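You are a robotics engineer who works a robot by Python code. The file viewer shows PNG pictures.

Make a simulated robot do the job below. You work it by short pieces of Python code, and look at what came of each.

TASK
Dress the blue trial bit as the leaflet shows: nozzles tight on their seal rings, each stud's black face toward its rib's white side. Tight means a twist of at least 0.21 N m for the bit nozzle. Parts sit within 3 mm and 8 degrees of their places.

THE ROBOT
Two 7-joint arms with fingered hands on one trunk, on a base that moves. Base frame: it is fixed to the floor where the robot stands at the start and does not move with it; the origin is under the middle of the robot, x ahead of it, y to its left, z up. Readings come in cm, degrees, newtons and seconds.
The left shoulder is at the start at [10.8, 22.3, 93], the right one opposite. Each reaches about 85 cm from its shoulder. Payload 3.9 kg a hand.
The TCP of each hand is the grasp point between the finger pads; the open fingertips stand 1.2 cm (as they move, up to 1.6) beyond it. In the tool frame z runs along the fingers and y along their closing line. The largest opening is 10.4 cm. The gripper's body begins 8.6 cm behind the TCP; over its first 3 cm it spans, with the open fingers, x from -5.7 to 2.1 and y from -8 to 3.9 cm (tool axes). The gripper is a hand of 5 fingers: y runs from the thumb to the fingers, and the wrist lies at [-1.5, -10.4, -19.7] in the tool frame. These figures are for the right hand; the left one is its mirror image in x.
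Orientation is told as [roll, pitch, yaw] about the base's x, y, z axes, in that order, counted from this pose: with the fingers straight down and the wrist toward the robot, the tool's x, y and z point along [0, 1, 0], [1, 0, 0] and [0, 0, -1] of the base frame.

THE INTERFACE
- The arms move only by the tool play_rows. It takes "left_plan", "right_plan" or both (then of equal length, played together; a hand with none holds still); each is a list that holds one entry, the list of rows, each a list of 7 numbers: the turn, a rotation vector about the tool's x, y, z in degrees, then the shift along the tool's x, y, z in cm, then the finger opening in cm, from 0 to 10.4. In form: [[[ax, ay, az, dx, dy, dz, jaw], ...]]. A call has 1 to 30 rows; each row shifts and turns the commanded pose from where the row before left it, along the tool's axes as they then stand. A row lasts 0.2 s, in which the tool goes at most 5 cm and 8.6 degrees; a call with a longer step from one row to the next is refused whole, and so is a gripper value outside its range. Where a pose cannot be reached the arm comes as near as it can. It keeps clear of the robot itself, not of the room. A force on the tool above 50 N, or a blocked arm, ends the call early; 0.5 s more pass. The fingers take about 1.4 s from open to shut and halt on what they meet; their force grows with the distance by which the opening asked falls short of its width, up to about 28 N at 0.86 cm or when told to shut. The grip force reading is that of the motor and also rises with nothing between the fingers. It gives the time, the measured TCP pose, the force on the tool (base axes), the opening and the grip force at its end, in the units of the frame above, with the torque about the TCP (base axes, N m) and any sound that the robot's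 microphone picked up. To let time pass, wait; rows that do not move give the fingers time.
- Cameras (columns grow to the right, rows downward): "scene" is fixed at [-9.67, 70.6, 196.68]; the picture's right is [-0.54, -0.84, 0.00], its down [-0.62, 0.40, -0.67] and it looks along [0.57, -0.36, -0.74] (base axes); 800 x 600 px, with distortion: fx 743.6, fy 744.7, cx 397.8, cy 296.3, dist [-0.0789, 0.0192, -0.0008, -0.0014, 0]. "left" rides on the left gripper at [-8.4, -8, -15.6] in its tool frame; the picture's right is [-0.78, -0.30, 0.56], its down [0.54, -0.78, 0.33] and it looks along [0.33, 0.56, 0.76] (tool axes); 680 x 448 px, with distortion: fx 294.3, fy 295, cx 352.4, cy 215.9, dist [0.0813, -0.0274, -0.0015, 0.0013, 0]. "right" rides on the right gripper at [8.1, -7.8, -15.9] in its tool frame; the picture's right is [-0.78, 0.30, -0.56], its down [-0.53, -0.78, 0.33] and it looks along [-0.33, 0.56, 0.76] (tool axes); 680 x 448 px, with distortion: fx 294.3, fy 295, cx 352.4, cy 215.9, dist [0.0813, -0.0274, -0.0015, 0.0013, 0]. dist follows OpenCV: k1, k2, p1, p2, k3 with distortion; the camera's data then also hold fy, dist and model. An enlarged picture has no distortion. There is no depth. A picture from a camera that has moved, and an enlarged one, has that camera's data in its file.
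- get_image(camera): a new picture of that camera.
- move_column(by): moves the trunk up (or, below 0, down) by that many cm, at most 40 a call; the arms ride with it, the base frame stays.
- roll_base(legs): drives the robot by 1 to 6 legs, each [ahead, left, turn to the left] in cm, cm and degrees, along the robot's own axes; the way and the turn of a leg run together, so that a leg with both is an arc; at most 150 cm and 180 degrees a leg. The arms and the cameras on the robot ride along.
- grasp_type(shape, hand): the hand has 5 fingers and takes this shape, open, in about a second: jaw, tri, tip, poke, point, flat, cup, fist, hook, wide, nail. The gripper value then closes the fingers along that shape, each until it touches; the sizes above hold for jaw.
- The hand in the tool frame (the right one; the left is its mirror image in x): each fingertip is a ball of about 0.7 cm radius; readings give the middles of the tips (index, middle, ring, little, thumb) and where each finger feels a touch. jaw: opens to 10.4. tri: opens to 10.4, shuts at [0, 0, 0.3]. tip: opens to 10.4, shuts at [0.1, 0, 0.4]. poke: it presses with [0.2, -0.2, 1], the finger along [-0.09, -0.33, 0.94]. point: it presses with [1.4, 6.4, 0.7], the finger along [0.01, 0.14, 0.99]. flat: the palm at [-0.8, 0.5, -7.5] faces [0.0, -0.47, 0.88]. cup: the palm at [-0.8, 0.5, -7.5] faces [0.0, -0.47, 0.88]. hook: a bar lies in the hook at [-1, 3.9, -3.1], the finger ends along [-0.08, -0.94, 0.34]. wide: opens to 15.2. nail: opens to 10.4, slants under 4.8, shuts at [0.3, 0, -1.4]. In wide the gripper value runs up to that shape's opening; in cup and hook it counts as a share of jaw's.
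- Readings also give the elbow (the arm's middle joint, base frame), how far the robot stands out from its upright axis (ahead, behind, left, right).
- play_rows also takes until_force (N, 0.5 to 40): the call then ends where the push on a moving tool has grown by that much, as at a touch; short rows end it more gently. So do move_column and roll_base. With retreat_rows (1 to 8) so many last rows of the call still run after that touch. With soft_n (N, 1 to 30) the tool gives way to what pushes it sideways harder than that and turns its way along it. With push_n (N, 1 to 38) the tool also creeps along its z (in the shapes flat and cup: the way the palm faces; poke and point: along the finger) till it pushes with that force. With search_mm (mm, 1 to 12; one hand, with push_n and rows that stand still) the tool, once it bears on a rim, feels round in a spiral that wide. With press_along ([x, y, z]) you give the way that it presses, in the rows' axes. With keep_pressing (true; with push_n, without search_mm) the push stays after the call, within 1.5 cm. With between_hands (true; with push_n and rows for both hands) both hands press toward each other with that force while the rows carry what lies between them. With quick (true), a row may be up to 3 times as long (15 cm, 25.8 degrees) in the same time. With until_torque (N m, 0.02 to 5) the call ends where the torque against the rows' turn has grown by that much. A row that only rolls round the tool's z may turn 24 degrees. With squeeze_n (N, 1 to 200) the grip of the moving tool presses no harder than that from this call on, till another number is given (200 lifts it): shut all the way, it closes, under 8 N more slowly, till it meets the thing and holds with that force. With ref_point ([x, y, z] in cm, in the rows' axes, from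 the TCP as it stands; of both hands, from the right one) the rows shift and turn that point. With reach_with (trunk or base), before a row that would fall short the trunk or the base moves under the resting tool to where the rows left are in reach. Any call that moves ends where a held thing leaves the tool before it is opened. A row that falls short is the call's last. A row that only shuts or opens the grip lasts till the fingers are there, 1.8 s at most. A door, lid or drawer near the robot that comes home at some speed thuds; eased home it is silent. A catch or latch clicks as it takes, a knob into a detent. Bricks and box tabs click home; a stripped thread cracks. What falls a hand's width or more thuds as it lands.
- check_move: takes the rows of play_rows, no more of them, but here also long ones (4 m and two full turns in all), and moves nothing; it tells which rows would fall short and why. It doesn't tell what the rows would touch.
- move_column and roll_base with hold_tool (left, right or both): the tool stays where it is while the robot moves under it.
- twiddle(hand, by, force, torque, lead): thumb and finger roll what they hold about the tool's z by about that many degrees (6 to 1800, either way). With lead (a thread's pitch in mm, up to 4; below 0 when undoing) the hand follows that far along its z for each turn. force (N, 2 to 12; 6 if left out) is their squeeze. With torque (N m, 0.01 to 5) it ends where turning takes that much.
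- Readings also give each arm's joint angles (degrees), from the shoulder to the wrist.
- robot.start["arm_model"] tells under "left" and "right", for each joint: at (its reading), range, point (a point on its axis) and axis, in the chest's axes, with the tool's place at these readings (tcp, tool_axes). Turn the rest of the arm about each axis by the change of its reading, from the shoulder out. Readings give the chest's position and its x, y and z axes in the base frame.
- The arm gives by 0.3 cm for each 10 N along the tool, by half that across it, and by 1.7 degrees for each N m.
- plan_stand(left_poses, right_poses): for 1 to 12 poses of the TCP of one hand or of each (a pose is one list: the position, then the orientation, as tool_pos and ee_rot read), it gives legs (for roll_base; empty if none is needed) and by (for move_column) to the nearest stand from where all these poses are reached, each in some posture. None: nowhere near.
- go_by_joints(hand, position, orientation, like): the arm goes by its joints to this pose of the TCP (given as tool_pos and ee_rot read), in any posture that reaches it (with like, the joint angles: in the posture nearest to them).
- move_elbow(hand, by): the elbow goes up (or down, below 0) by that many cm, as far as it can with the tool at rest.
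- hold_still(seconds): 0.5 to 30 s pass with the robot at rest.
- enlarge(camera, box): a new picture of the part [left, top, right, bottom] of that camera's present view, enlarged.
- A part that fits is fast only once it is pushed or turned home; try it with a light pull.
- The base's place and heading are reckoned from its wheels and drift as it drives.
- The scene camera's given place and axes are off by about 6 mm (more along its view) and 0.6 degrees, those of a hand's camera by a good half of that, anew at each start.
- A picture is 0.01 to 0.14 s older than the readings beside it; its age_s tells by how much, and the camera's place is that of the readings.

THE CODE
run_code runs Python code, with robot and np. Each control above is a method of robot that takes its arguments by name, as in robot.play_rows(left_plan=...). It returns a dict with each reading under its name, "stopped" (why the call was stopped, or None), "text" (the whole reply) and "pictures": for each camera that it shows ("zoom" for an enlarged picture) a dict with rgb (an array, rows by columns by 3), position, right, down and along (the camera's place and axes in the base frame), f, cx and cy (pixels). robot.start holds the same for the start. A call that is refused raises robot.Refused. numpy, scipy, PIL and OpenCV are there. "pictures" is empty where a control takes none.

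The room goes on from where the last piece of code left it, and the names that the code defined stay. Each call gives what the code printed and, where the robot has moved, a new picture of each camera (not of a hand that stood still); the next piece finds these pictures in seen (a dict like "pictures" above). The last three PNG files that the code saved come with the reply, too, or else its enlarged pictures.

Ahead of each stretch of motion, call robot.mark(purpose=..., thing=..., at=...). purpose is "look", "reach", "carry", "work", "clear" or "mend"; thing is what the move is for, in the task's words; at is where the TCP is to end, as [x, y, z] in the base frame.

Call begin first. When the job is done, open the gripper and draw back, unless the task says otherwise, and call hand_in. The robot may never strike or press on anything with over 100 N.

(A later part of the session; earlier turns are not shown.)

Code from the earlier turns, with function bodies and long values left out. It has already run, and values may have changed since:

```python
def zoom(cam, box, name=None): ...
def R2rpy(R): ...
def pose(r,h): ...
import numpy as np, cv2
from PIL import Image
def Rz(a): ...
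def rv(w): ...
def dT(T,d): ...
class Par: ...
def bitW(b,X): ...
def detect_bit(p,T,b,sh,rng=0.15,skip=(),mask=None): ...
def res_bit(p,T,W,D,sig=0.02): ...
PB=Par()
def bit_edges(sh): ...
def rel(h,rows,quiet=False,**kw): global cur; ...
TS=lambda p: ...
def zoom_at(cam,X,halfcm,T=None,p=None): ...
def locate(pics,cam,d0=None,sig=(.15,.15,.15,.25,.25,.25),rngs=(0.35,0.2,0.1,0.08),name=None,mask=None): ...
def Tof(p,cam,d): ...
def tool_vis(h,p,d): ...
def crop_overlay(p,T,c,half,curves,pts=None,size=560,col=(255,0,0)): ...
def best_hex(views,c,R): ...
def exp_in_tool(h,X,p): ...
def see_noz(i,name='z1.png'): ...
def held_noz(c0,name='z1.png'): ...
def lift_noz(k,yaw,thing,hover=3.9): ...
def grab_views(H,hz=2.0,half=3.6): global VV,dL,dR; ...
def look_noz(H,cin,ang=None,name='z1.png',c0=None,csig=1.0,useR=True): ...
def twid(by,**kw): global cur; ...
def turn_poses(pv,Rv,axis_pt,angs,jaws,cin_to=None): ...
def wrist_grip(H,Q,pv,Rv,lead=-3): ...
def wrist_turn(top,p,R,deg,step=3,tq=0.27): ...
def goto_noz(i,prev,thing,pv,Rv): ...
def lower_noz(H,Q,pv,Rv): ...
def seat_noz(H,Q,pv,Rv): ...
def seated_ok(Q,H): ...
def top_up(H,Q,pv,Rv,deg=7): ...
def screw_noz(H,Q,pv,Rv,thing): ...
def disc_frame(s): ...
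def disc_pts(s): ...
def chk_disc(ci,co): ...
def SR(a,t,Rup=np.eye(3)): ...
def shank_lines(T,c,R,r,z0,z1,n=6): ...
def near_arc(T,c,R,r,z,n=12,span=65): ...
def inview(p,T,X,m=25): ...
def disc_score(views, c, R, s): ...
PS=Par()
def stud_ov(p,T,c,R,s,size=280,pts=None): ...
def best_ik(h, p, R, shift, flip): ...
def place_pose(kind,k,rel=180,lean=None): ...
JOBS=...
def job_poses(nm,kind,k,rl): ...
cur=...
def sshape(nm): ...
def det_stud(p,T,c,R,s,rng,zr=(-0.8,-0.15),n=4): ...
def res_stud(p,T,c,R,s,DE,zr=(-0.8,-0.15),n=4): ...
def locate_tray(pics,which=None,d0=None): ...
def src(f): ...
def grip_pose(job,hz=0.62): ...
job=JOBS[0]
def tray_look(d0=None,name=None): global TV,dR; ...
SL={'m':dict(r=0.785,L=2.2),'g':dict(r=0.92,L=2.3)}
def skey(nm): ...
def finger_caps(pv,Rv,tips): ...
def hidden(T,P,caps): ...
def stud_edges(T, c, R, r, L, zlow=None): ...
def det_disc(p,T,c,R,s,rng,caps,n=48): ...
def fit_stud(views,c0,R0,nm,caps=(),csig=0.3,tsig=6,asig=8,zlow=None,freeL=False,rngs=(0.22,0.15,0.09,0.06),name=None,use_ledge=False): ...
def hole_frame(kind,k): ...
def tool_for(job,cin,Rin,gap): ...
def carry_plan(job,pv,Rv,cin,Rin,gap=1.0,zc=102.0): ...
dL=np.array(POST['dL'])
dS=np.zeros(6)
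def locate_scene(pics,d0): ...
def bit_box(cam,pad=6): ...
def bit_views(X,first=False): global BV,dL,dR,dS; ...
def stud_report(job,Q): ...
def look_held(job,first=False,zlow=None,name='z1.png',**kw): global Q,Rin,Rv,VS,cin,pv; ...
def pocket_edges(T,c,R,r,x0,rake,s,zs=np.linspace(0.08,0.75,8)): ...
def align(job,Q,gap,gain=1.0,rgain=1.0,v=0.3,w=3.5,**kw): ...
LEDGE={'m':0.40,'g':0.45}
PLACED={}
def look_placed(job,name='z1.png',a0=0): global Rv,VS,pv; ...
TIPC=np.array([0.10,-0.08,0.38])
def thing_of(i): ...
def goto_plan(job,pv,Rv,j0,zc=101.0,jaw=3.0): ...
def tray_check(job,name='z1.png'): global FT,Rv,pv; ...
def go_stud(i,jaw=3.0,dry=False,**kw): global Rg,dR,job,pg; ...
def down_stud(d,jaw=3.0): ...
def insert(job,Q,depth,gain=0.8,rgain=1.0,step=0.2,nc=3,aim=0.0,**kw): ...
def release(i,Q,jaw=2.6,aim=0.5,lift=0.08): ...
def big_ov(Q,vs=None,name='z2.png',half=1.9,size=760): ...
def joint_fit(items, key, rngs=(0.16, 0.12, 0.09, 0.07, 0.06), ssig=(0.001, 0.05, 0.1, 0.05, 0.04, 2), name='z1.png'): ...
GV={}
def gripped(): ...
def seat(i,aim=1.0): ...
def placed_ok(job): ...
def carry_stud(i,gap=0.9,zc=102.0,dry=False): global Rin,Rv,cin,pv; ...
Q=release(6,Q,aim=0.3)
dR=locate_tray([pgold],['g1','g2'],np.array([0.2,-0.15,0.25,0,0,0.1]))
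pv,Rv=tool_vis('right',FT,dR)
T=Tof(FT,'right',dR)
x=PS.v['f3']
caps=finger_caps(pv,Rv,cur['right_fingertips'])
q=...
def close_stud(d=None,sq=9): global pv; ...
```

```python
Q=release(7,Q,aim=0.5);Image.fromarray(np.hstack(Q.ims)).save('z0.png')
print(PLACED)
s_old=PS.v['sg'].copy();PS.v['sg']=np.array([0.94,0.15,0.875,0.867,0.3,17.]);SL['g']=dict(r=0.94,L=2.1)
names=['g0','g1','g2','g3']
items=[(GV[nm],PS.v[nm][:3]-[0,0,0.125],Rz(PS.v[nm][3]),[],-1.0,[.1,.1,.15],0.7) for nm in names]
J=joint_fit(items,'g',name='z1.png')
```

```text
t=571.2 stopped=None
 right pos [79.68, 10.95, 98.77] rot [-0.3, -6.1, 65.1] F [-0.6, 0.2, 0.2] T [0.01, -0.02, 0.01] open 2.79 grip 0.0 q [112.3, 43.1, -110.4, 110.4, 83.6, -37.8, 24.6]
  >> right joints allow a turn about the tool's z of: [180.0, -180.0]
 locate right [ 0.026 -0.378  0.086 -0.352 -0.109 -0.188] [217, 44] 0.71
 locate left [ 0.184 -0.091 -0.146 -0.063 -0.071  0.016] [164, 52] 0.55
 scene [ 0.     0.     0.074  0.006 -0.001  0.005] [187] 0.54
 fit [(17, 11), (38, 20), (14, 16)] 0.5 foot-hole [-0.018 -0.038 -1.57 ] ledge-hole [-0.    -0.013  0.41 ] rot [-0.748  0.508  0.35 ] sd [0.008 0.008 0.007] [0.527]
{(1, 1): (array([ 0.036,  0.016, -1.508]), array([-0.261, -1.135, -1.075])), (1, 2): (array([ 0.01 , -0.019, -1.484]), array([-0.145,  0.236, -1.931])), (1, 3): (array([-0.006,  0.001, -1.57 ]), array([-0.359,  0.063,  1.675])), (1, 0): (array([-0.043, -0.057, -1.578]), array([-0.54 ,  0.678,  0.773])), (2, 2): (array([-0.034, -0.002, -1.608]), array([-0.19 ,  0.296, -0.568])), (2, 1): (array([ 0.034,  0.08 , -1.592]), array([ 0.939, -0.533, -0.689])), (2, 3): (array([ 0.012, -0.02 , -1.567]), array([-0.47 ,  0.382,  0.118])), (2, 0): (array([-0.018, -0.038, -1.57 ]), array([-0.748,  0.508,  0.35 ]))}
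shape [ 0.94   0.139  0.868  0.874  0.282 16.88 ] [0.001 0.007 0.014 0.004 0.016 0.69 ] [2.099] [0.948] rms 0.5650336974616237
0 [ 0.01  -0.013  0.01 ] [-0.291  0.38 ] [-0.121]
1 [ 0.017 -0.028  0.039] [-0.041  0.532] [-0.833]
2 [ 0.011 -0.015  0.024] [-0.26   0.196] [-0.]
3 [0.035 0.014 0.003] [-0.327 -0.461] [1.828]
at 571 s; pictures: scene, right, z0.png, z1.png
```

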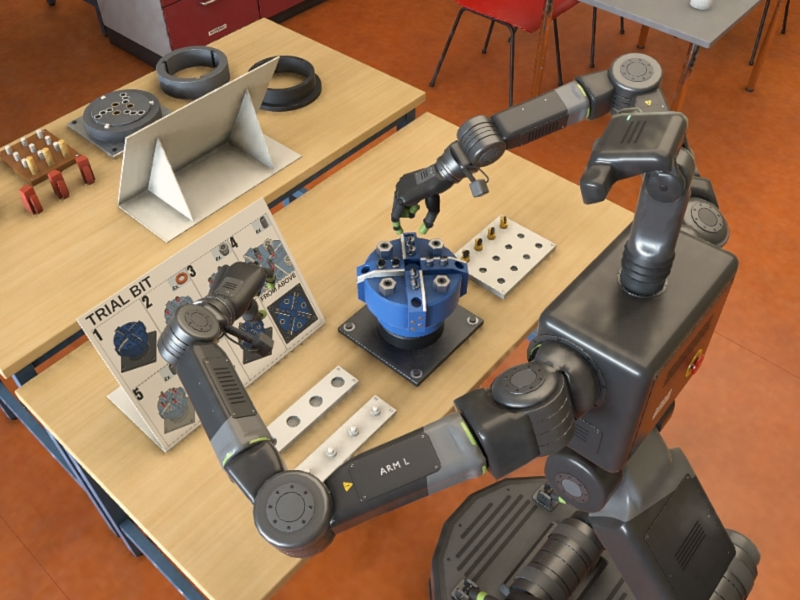

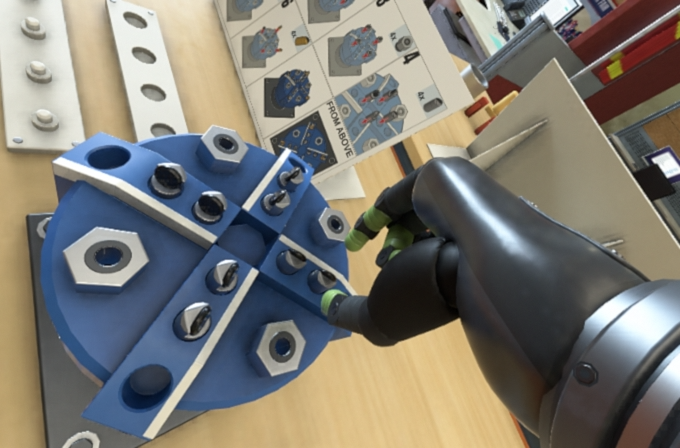

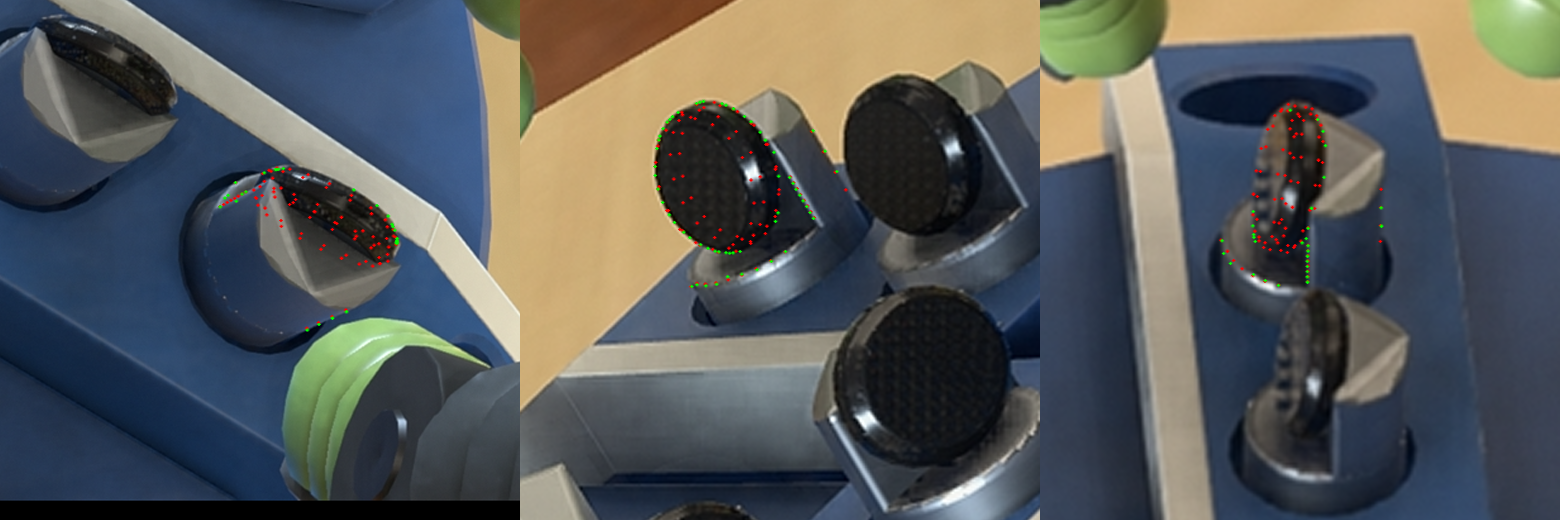

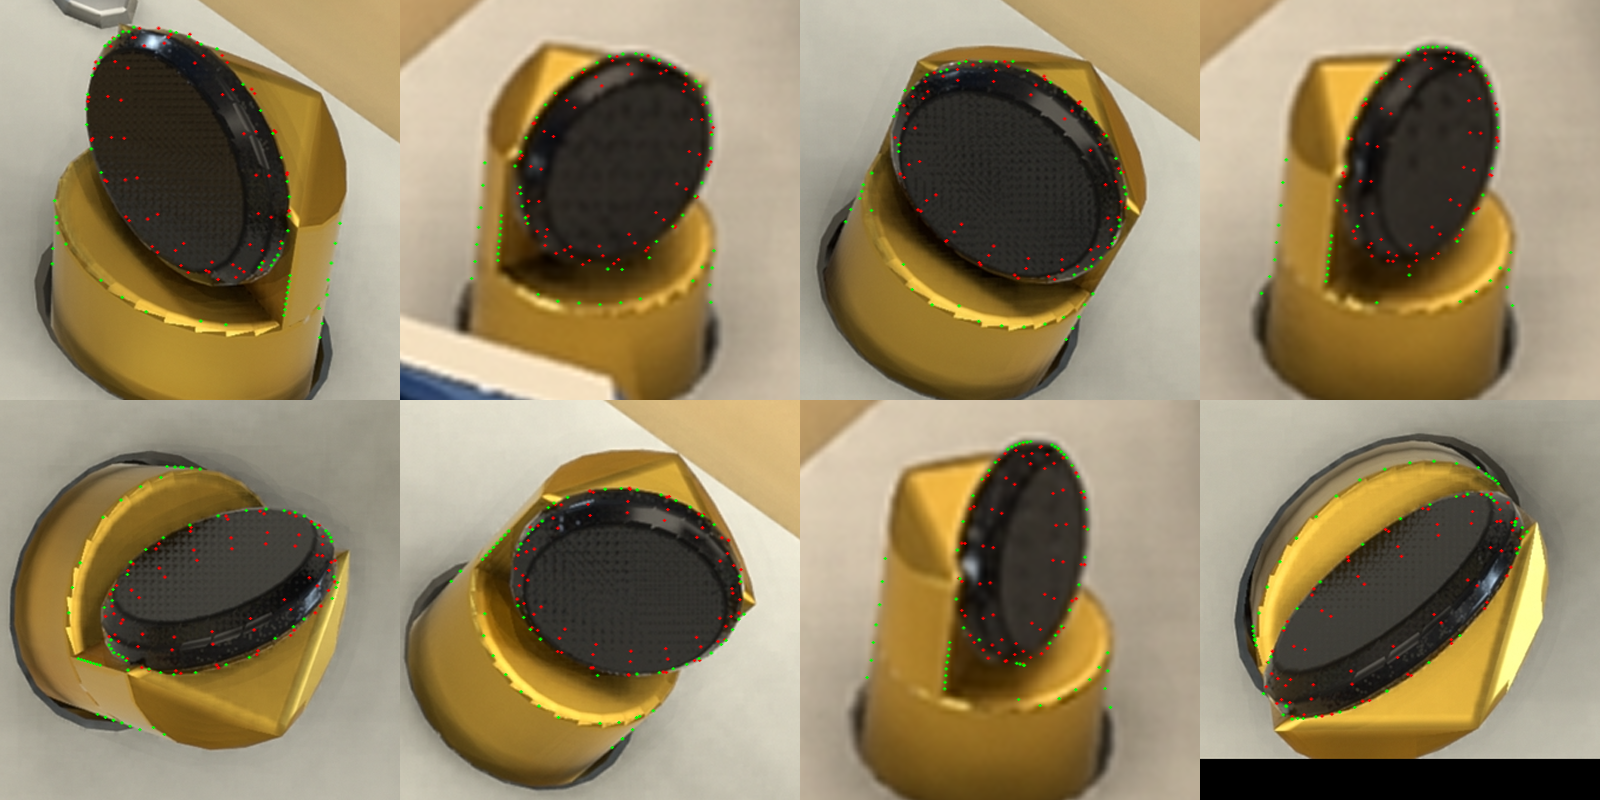

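```python
PS.v['sg']=J.v['s'].copy();SL['g']=dict(r=0.945,L=2.1);LEDGE['g']=0.42
for i,nm in enumerate(names): PS.v[nm][:3]=J.v['c%d'%i];PS.v[nm][3]+=J.v['a%d'%i][0]
def grip_pose(job,hz=0.62):
    nm=job[0];x=PS.v[nm];_,Rk,_,_=job_poses(*job);fd=Rz(x[3])@[1,0,0]
    cx=-0.22 if nm[0]!='g' else -0.29
    if nm[0]=='g': hz=0.72
    return x[:3]+[0,0,hz]+fd*cx-Rk@TIPC,Rk
pl_,Rl_=pose(cur,'left');Lpts=[pl_+Rl_@np.array(v) for v in ([0,2.6,.4],[0,-2.6,.4],[0,4,-5],[3,4,-6],[0,3,-10],[3,3,-10],[1.5,-10,-19],[-8.4,-8,-15.6])]
print(np.round(Lpts,1))
for i in range(8,12):
    j=JOBS[i];pg_,Rg_=grip_pose(j);x=PS.v[j[0]];ci=Rg_.T@(x[:3]-pg_);Ri=Rg_.T@Rz(x[3])@rv([0,1.9 if j[3]==180 else 5,0])
    print(j,'pick',pg_,R2rpy(Rg_))
    for gap in (4.5,-1.65):
        pt,Rt=tool_for(j,ci,Ri,gap);cam=pt+Rt@[8.1,-7.8,-15.9];b=best_ik('right',pt,Rt,np.zeros(3),True)
        print('   place',pt,R2rpy(Rt),'cam',cam,'to left hand',round(min(np.linalg.norm(cam-q) for q in Lpts),1),'margin',None if b is None else (round(b[0]),np.round(b[1])))
go_stud(8,jaw=3.2,dry=True)
# how much do the filled holes disturb the bit fix?
nomask=lambda uv,ty,rk:(ty<3)|(ty==5)|(ty==6)
for cam,pics,d0 in (('right',[BV['Rb'],BV['R']],dR),('left',[BV['Lb'],BV['L']],dL)):
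    a=locate(pics,cam,d0);b=locate(pics,cam,d0,mask=nomask)
    for kk in range(4):
        H,_=hole_frame(3,kk);Ta,Tb=Tof(pics[0],cam,a),Tof(pics[0],cam,b);print(cam,kk,(H-Ta[1])@Ta[0]-(H-Tb[1])@Tb[0])
```

```text
[[ 75.   42.1 104.6]
 [ 72.2  45.6 101.9]
 [ 74.   43.3 109.9]
 [ 76.   45.6 110.8]
 [ 71.8  46.  113.7]
 [ 74.1  47.9 113.7]
 [ 62.9  59.1 114.7]
 [ 57.5  50.2 112.7]]
('g2', 3, 2, 180) pick [ 87.339 -16.192  79.874] [ 5.     0.    26.655]
   place [ 63.966  20.055 101.225] [-20.068   1.721  61.221] cam [ 48.938  19.831 113.609] to left hand 31.5 margin (23, array([105.,  10., -90., 121.,  61., -87.,  61.]))
   place [66.266 18.833 95.653] [-20.068   1.721  61.221] cam [ 51.238  18.609 108.038] to left hand 32.5 margin (23, array([ 91.,  14., -90., 121.,  48., -89.,  55.]))
('g1', 3, 1, 180) pick [ 85.913 -11.558  79.835] [17.     0.    16.433]
   place [ 80.647  24.504 101.223] [ -8.068   1.721 -28.779] cam [ 79.134  37.031 116.056] to left hand 10.2 margin (10, array([ 107.,  -13., -103.,   54.,   79., -104.,  104.]))
   place [79.426 22.204 95.652] [ -8.068   1.721 -28.779] cam [ 77.912  34.731 110.485] to left hand 9.5 margin (14, array([ 105.,   -9., -109.,   65.,   81.,  -99.,  113.]))
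('g3', 3, 3, 180) pick [ 88.747 -20.89   79.874] [ 5.     0.    41.185]
   place [ 68.487   3.338 101.227] [-20.068   1.721 151.221] cam [ 68.711 -11.69  113.611] to left hand 54.9 margin (29, array([ 86.,  53., -72., 115., 120., -75., -80.]))
   place [69.709  5.638 95.655] [-20.068   1.721 151.221] cam [ 69.933  -9.39  108.04 ] to left hand 51.9 margin (32, array([ 80.,  49., -75., 112., 114., -71., -83.]))
('g0', 3, 0, 0) pick [84.239 -6.729 79.909] [-20.      0.    177.332]
   place [ 85.337   7.898 101.193] [ 5.139 -4.528 59.904] cam [ 75.034   3.37  117.087] to left hand 40.6 margin (47, array([ 90.,  45., -80.,  97.,  88., -57.,  10.]))
   place [83.036  9.119 95.622] [ 5.139 -4.528 59.904] cam [ 72.734   4.592 111.516] to left hand 38.3 margin (42, array([ 86.,  45., -83., 102.,  80., -51.,  16.]))
('g2', 3, 2, 180) 15 every row is in reach
 locate right [ 0.032 -0.389  0.088 -0.379 -0.124 -0.193] [215, 44] 0.71
 locate right [-0.007 -0.319  0.069 -0.236 -0.038 -0.149] [154, 25] 0.46
right 0 [-0.009  0.011 -0.001]
right 1 [ 0.005 -0.    -0.023]
right 2 [-0.009  0.014 -0.006]
right 3 [-0.023  0.025  0.016]
 locate left [ 0.175 -0.093 -0.143 -0.064 -0.059  0.021] [163, 52] 0.55
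 locate left [ 0.129 -0.086 -0.149 -0.056 -0.01   0.046] [103, 29] 0.21
left 0 [-0.001  0.009 -0.025]
left 1 [-0.012  0.008 -0.02 ]
left 2 [-0.018  0.013 -0.028]
left 3 [-0.006  0.014 -0.033]
at 571 s; pictures: scene
```

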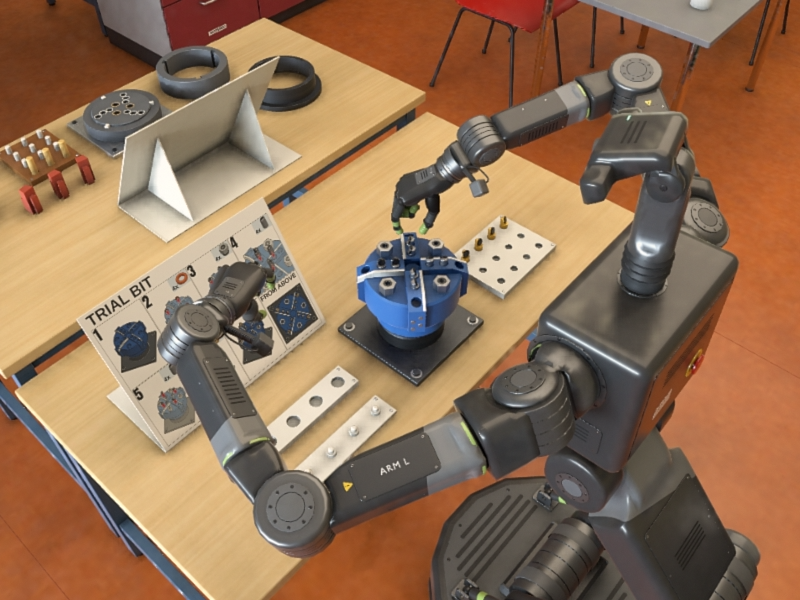

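```python
GOLD_IN=set()
def bmask(uv,ty,rk): return (ty<3)|(((ty==5)|(ty==6))&~np.isin(rk,list(GOLD_IN)))
def locate_scene(pics,d0):
    Q=Par();Q.add('d',d0,[1e-3,1e-3,0.15,.1,.1,.02]);b=PB.v['bit'];sh=PB.v['sh'];W=bitW(b,bit_edges(sh)[0])
    for rng in (0.2,0.12,0.08):
        Ds=[detect_bit(p,dT(TS(p),Q.v['d']),b,sh,rng,mask=bmask) for p in pics]
        o=Q.solve(lambda v:np.concatenate([res_bit(p,dT(TS(p),v['d']),W,D,max(0.03,rng*0.3)) for p,D in zip(pics,Ds)]),max_nfev=15)
    print(' scene',Q.v['d'],[len(D['idx']) for D in Ds],round(float(np.std(o.fun)),2));return Q.v['d']
def bit_views(X,first=False):
    global dR,dL,dS,BV
    bb=bit_box('right');bb[2]=min(bb[2],460)
    BV={'R':zoom('right',[270,215,385,320]),'Rb':zoom('right',bb),'L':zoom_at('left',X,3),'Lb':zoom('left',[445,45,660,215]),'S':zoom_at('scene',X,3),'Sb':zoom('scene',[335,220,495,340])}
    dR=locate([BV['Rb'],BV['R']],'right',None if first else dR,mask=bmask,name='loc.png');dL=locate([BV['Lb'],BV['L']],'left',dL,rngs=(0.25,0.15,0.1,0.08),mask=bmask);dS=locate_scene([BV['Sb']],dS)
    vs=[(BV['R'],Tof(BV['R'],'right',dR)),(BV['L'],Tof(BV['L'],'left',dL)),(BV['S'],dT(TS(BV['S']),dS))]
    return vs,*tool_vis('right',BV['R'],dR)
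def down_stud(d,jaw=3.2):
    dw=Rv@d;assert np.abs(dw[:2]).max()<0.7
    rows=[[0,0,0,*(Rv.T@np.array([dw[0]*0.8*a,dw[1]*0.8*a,dw[2]*b])),jaw] for a,b in zip((0.7,0.3,0),(0.35,0.4,0.25))]
    rel('right',rows,until_force=4);return tray_check(job)
d=go_stud(8,jaw=3.2)
if d is not False: d=down_stud(d)
```

```text
('g2', 3, 2, 180) 15 every row is in reach
t=575.1 stopped=None
 right pos [87.52, -16.17, 81.77] rot [5.4, -0.3, 26.8] F [-0.3, -0.3, -0.4] T [0.03, 0.02, 0.02] open 2.94 grip 0.1 q [99.4, 71.3, -123.2, 102.1, 67.5, -27.2, 36.3]
  >> right joints allow a turn about the tool's z of: [160.0, 0.0]
 tray [-0.04  -0.003 -0.001  0.159 -0.061  0.061] 6 0.63
 seen [ 87.503 -16.224  81.961] [ 5.542 -0.35  27.03 ] to go [-0.099 -0.145  2.086] turn [ 0.314 -0.543  0.405] own fit [ 0.011  0.001 -0.003] [0.399] [(35, 24)]
t=576.3 stopped=None
 right pos [87.36, -16.02, 79.84] rot [5.4, -0.3, 26.8] F [-0.4, -0.1, -0.4] T [0.01, 0.0, -0.03] open 2.94 grip 0.1 q [95.8, 69.9, -122.8, 100.7, 63.5, -24.8, 39.9]
  >> right joints allow a turn about the tool's z of: [160.0, 0.0]
 tray [-0.174  0.144 -0.069 -0.026 -0.103  0.065] 4 0.7
 seen [ 87.377 -15.994  79.922] [ 5.508 -0.328 27.035] to go [-0.164 -0.124  0.032] turn [ 0.292 -0.509  0.409] own fit [ 0.013  0.001 -0.002] [0.57] [(42, 21)]
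at 576 s; pictures: scene, right, z1.png
```

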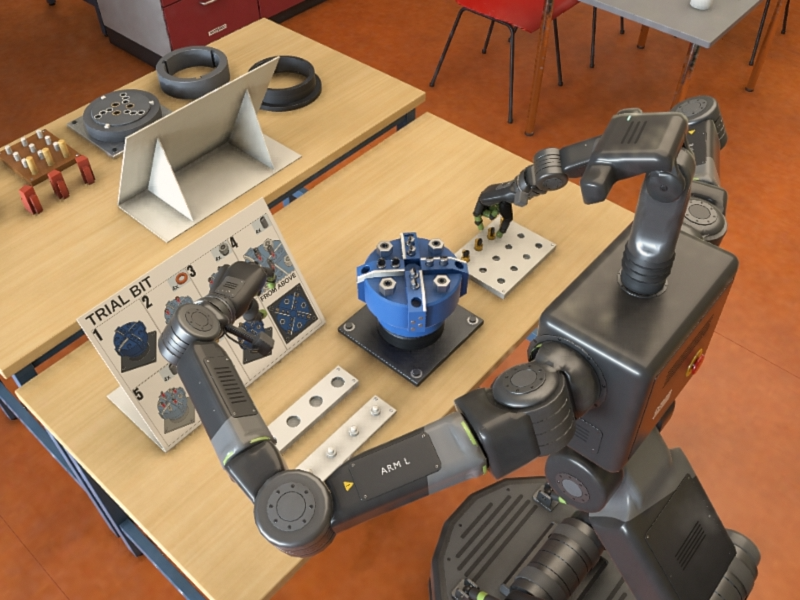

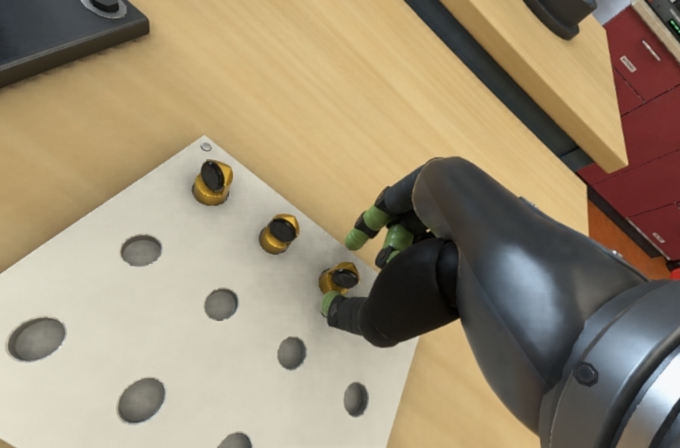

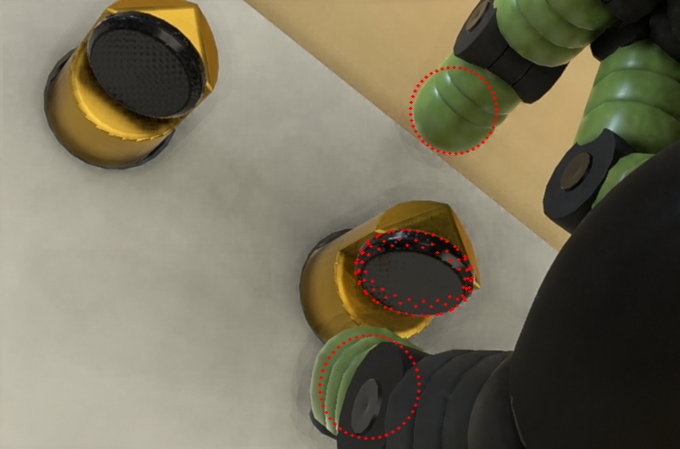

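```python
r=close_stud(d,sq=10)
assert gripped()
print(carry_stud(8,gap=1.0))
print(fit_stud(VS,Q.c,Q.R,job[0],finger_caps(pv,Rv,cur['right_fingertips']),freeL=True,rngs=(0.2,0.12,0.08,0.06),name='z2.png').v)
```

```text
t=578.0 stopped=None
 right pos [87.23, -16.3, 79.74] rot [5.2, -0.2, 26.9] F [-1.4, -0.4, -0.3] T [0.0, -0.02, -0.01] open 1.13 grip 9.6 q [95.8, 70.2, -122.9, 100.7, 63.6, -24.6, 39.5]
  >> right_touch: [[-0.03, 0.79, 0.42], -, -, -, [0.0, -0.57, 0.37]]
  >> right joints allow a turn about the tool's z of: [160.0, 0.0]
[[0.17, 1.27, 0.42], [-0.87, -0.44, -4.91], [-2.45, -0.58, -5.72], [-3.61, -0.79, -6.34], [0.02, -1.13, 0.31]]
23 every row is in reach
t=583.3 stopped=None
 right pos [65.41, 19.48, 97.86] rot [-20.7, 2.1, 62.2] F [-0.1, 0.5, -1.7] T [-0.01, -0.01, -0.01] open 1.03 grip 10.1 q [115.7, 9.9, -105.0, 122.0, 61.9, -72.5, 67.8]
  >> right_touch: [[0.1, 0.83, 0.48], -, -, -, [0.02, -0.47, 0.46]]
  >> right joints allow a turn about the tool's z of: [100.0, -180.0]
[[0.18, 1.19, 0.37], [-0.81, -0.22, -5.86], [-2.46, -0.55, -6.5], [-3.67, -0.45, -7.05], [0.02, -1.13, 0.31]]
 locate right [ 0.127 -0.091  0.034  0.111 -0.009 -0.018] [68, 21] 0.45
 locate left [ 0.124 -0.148 -0.026 -0.003 -0.045 -0.096] [79, 19] 0.34
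 scene [ 0.     0.     0.032  0.001 -0.    -0.001] [79] 0.33
 in tool [ 0.094 -0.137  1.067] moved [ 0.038  0.277 -0.133] [-0.84   0.375  1.475]
 fit [(19, 37), (0, 35), (32, 31)] 0.5 foot-hole [-0.524 -0.137  0.923] ledge-hole [-0.515 -0.108  3.022] rot [-0.8    0.241  1.303] sd [0.006 0.005 0.009] [0.455]
(array([-0.524, -0.137,  0.923]), array([-0.8  ,  0.241,  1.303]))
{'c': array([65.584, 19.322, 96.871]), 't': array([-0.4  , -0.025]), 'a': array([0.203]), 'L': array([2.044]), 'r': array([0.944])}
at 583 s; pictures: scene, right, loc.png, z1.png, z2.png
```

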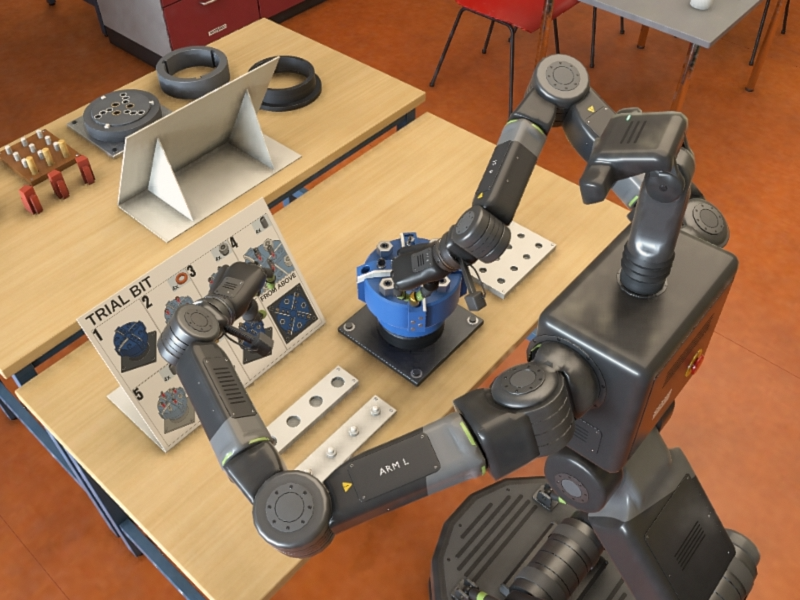

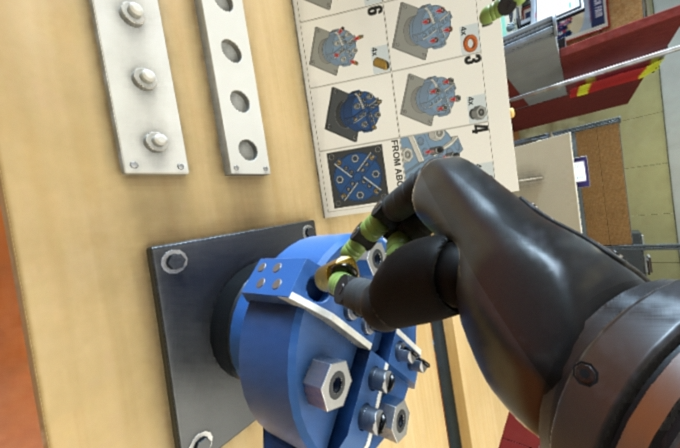

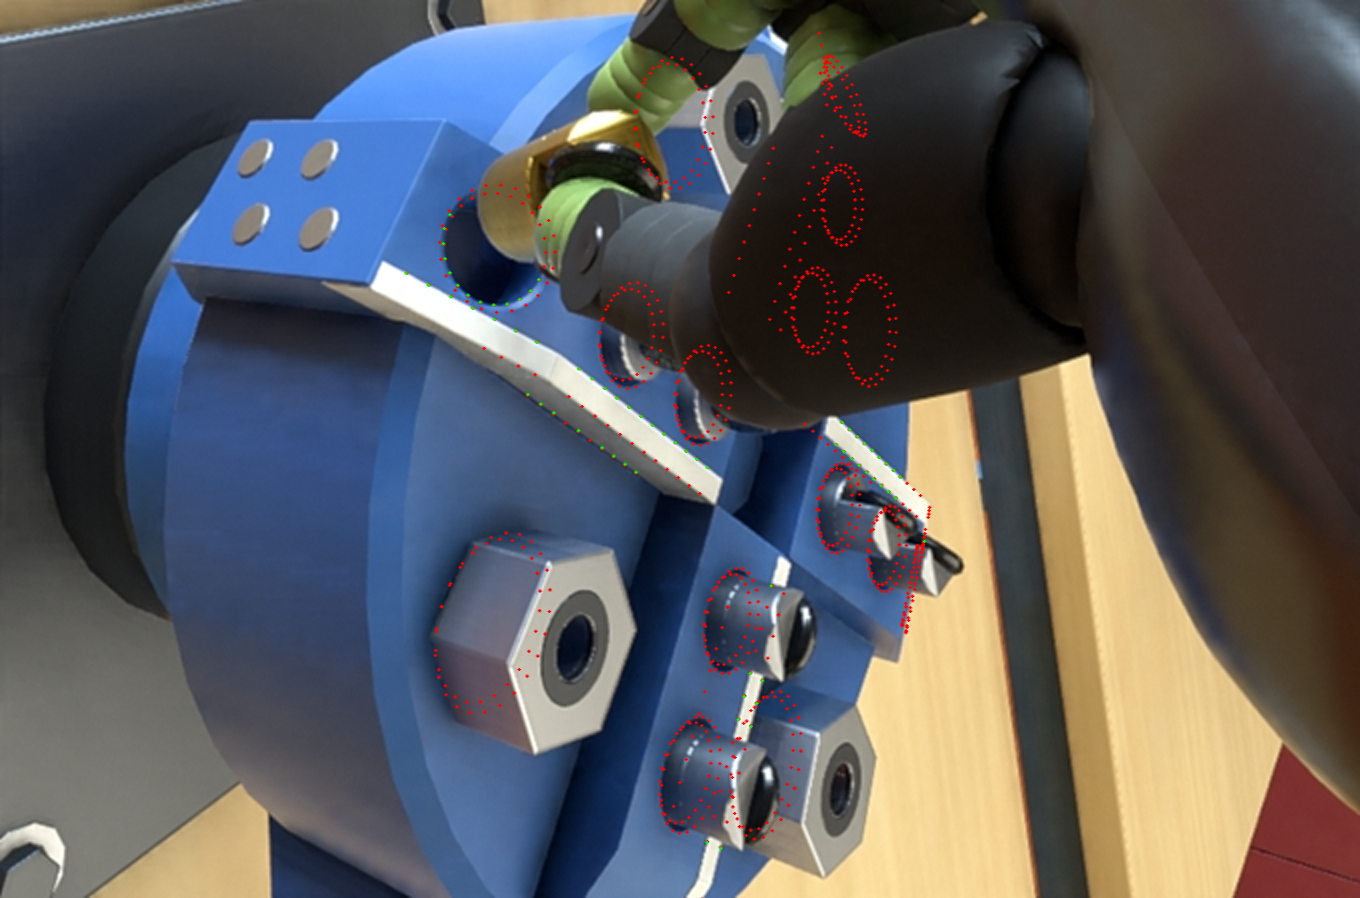

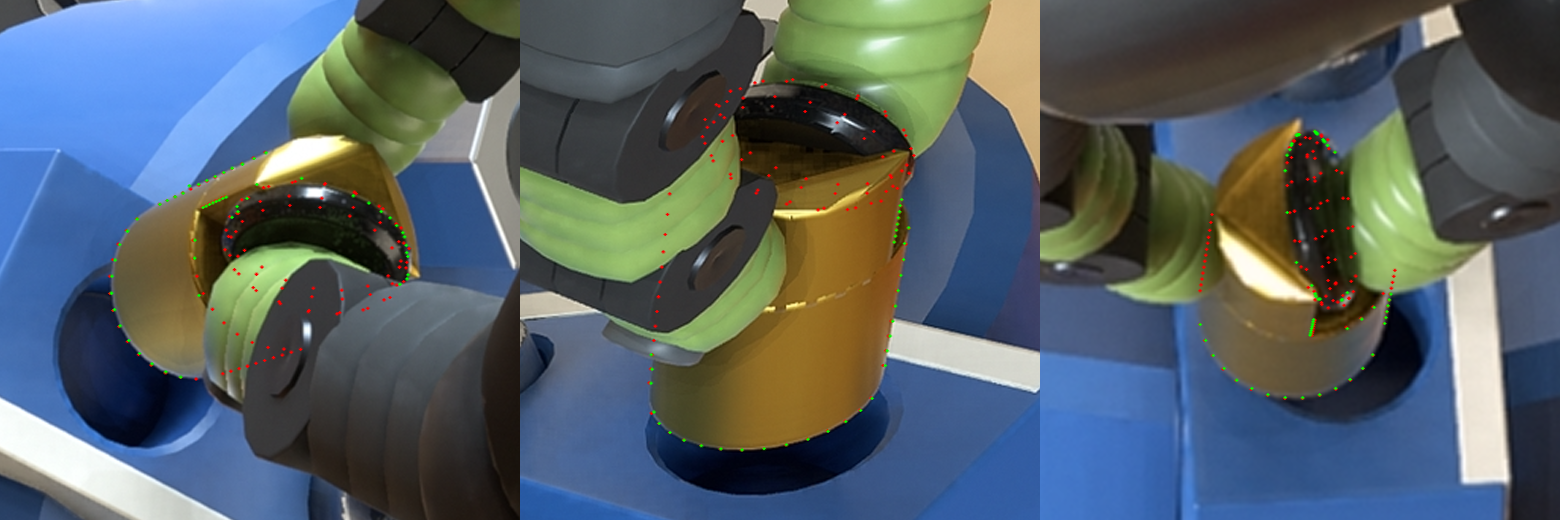

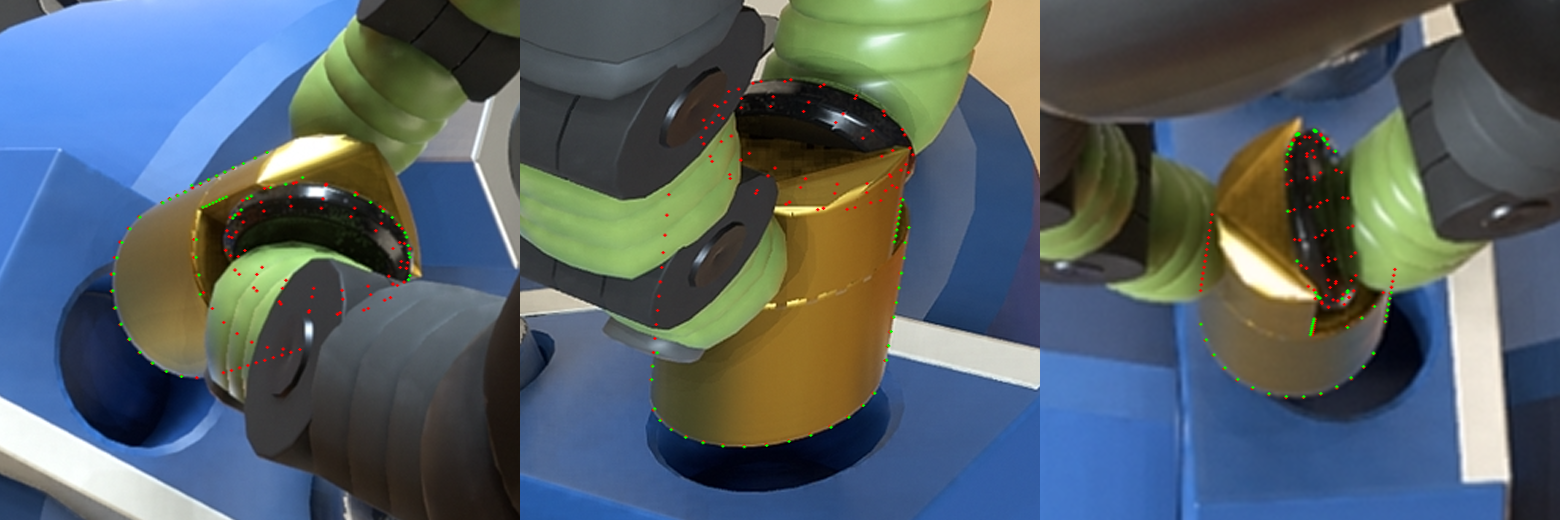

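```python
SL['g']=dict(r=0.945,L=2.06);LEDGE['g']=0.39
print(seat(8))
```

```text
fit [(19, 37), (0, 35), (32, 31)] 0.5 foot-hole [-0.524 -0.137  0.963] ledge-hole [-0.515 -0.108  3.022] rot [-0.8    0.241  1.303] sd [0.006 0.005 0.009] [0.455]
t=584.9 stopped=None
 right pos [65.57, 18.92, 97.38] rot [-21.6, 1.8, 61.2] F [0.7, 0.0, -0.8] T [-0.04, -0.03, -0.02] open 1.03 grip 9.9 q [116.5, 9.6, -106.4, 123.2, 60.9, -73.2, 70.1]
  >> right_touch: [[0.17, 0.86, 0.47], -, -, -, [0.04, -0.47, 0.48]]
  >> right joints allow a turn about the tool's z of: [100.0, -190.0]
 locate right [ 0.094  0.087  0.043  0.077 -0.058  0.034] [68, 24] 0.49
 locate left [ 0.105 -0.152 -0.049 -0.006 -0.04  -0.098] [72, 14] 0.33
 scene [ 0.     0.     0.08   0.002  0.    -0.009] [83] 0.42
 in tool [ 0.127 -0.143  1.033] moved [ 0.034 -0.006 -0.034] [-0.812 -0.163  0.903]
 fit [(21, 35), (0, 33), (27, 31)] 0.74 foot-hole [-0.017  0.011  0.304] ledge-hole [-0.019  0.034  2.364] rot [-0.646 -0.039  1.16 ] sd [0.007 0.006 0.009] [0.547]
t=588.0 stopped=stopped in row 13 (right hand): the force on the tool changed by as much as was asked; the commanded pose now lies on the row's line, as far along as the tool got
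 right pos [66.22, 18.57, 95.5] rot [-22.1, 1.9, 61.1] F [-1.3, -0.7, 2.1] T [-0.03, 0.0, 0.01] open 1.03 grip 10.0 q [114.4, 9.8, -108.5, 122.9, 57.7, -72.8, 70.5]
  >> right_touch: [[0.02, 0.73, 0.35], -, -, -, [-0.02, -0.57, 0.44]]
  >> right joints allow a turn about the tool's z of: [110.0, -190.0]
  >> stopped in row 13 (right hand): the force on the tool changed by as much as was asked; the commanded pose now lies on the row's line, as far along as the tool got
 locate right [ 0.056  0.042 -0.004  0.112  0.176  0.129] [39, 11] 0.53
 locate left [ 0.069 -0.113  0.112  0.02   0.116 -0.218] [68, 7] 0.4
 scene [ 0.    0.    0.03  0.   -0.   -0.01] [76] 0.28
 in tool [ 0.104 -0.2    1.103] moved [-0.023 -0.057  0.07 ] [-0.55   0.074 -0.399]
 fit [(18, 16), (0, 10), (27, 12)] 0.5 foot-hole [-0.013 -0.006 -1.712] ledge-hole [-0.013  0.015  0.347] rot [-0.593 -0.002  0.659] sd [0.012 0.012 0.019] [0.585]
(array([-0.013, -0.006, -1.712]), array([-0.593, -0.002,  0.659]))
at 588 s; pictures: scene, right, loc.png, z1.png
```

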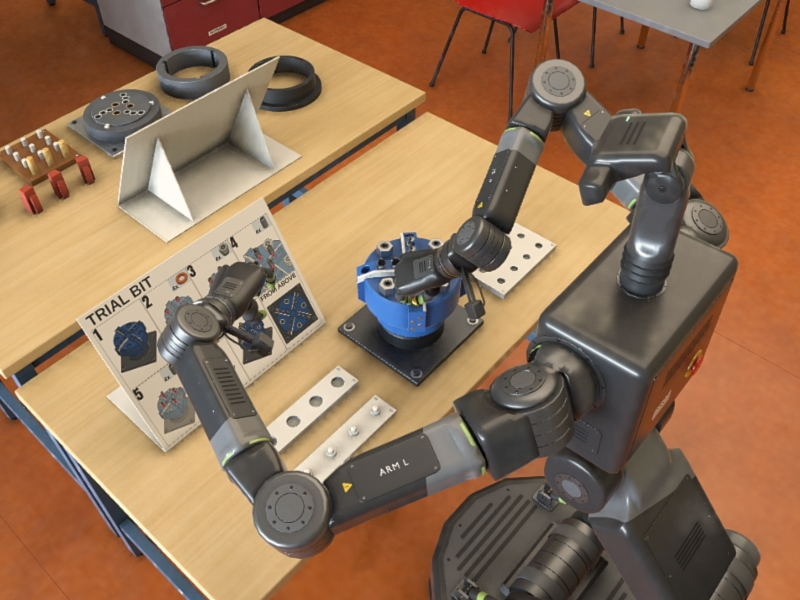

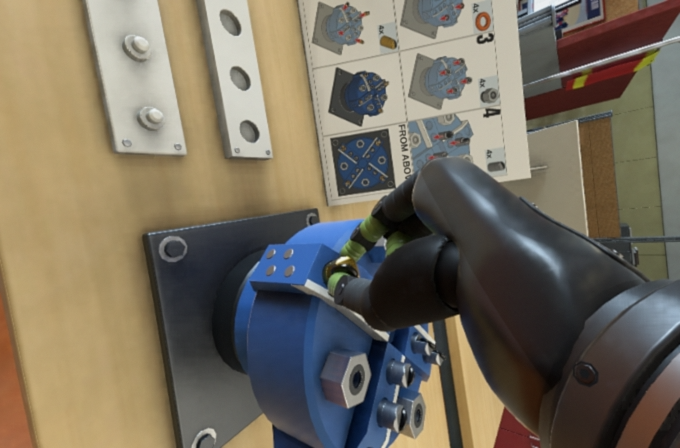

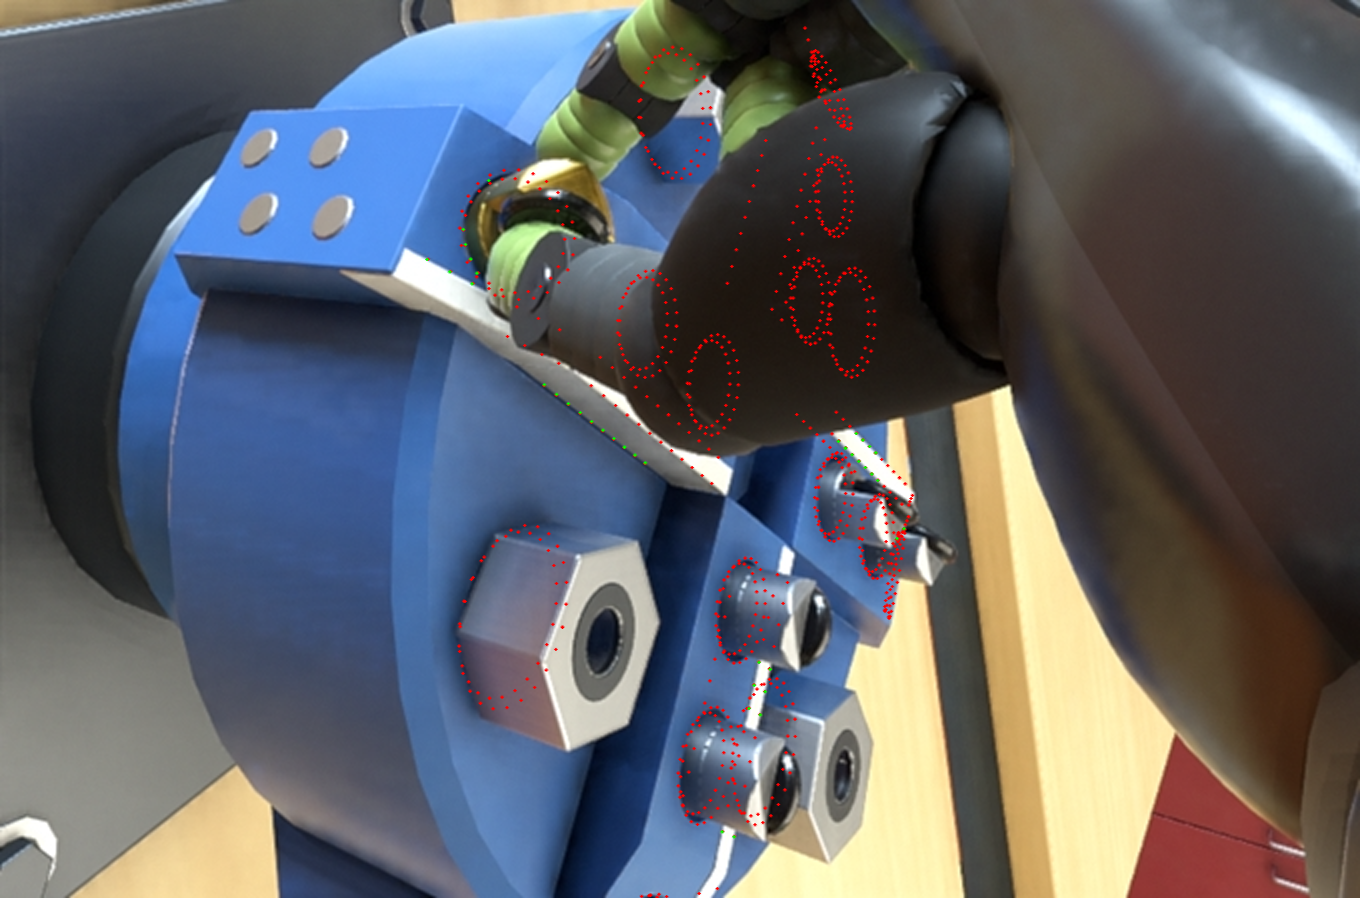

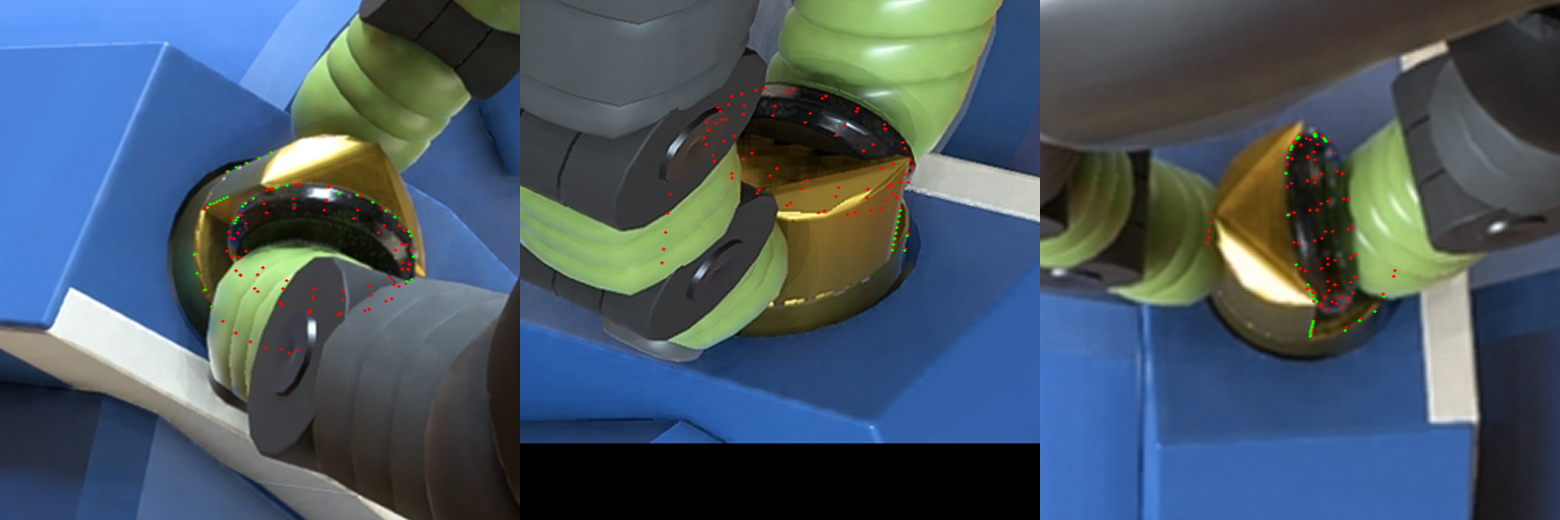

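```python
LEDGE['g']=0.37
Q=release(8,Q,aim=1.0,jaw=3.0)
```

```text
t=590.1 stopped=None
 right pos [65.28, 19.11, 97.57] rot [-22.2, 1.9, 61.1] F [-0.2, 0.8, 0.1] T [0.0, 0.03, 0.0] open 3.03 grip 0.1 q [116.3, 9.1, -105.6, 122.9, 61.3, -74.3, 69.7]
  >> right joints allow a turn about the tool's z of: [100.0, -180.0]
 locate right [ 0.079 -0.059  0.118  0.181  0.092  0.202] [31, 9] 0.41
 locate left [ 0.024 -0.098  0.062  0.063  0.135 -0.155] [64, 6] 0.27
 scene [ 0.     0.     0.016  0.    -0.001 -0.008] [80] 0.28
 fit [(32, 22), (11, 9), (22, 16)] 0.61 foot-hole [ 0.048 -0.023 -1.603] ledge-hole [0.023 0.001 0.456] rot [-0.672 -0.701 -0.601] sd [0.01  0.007 0.011] [0.511]
at 590 s; pictures: scene, right, loc.png, z1.png
```

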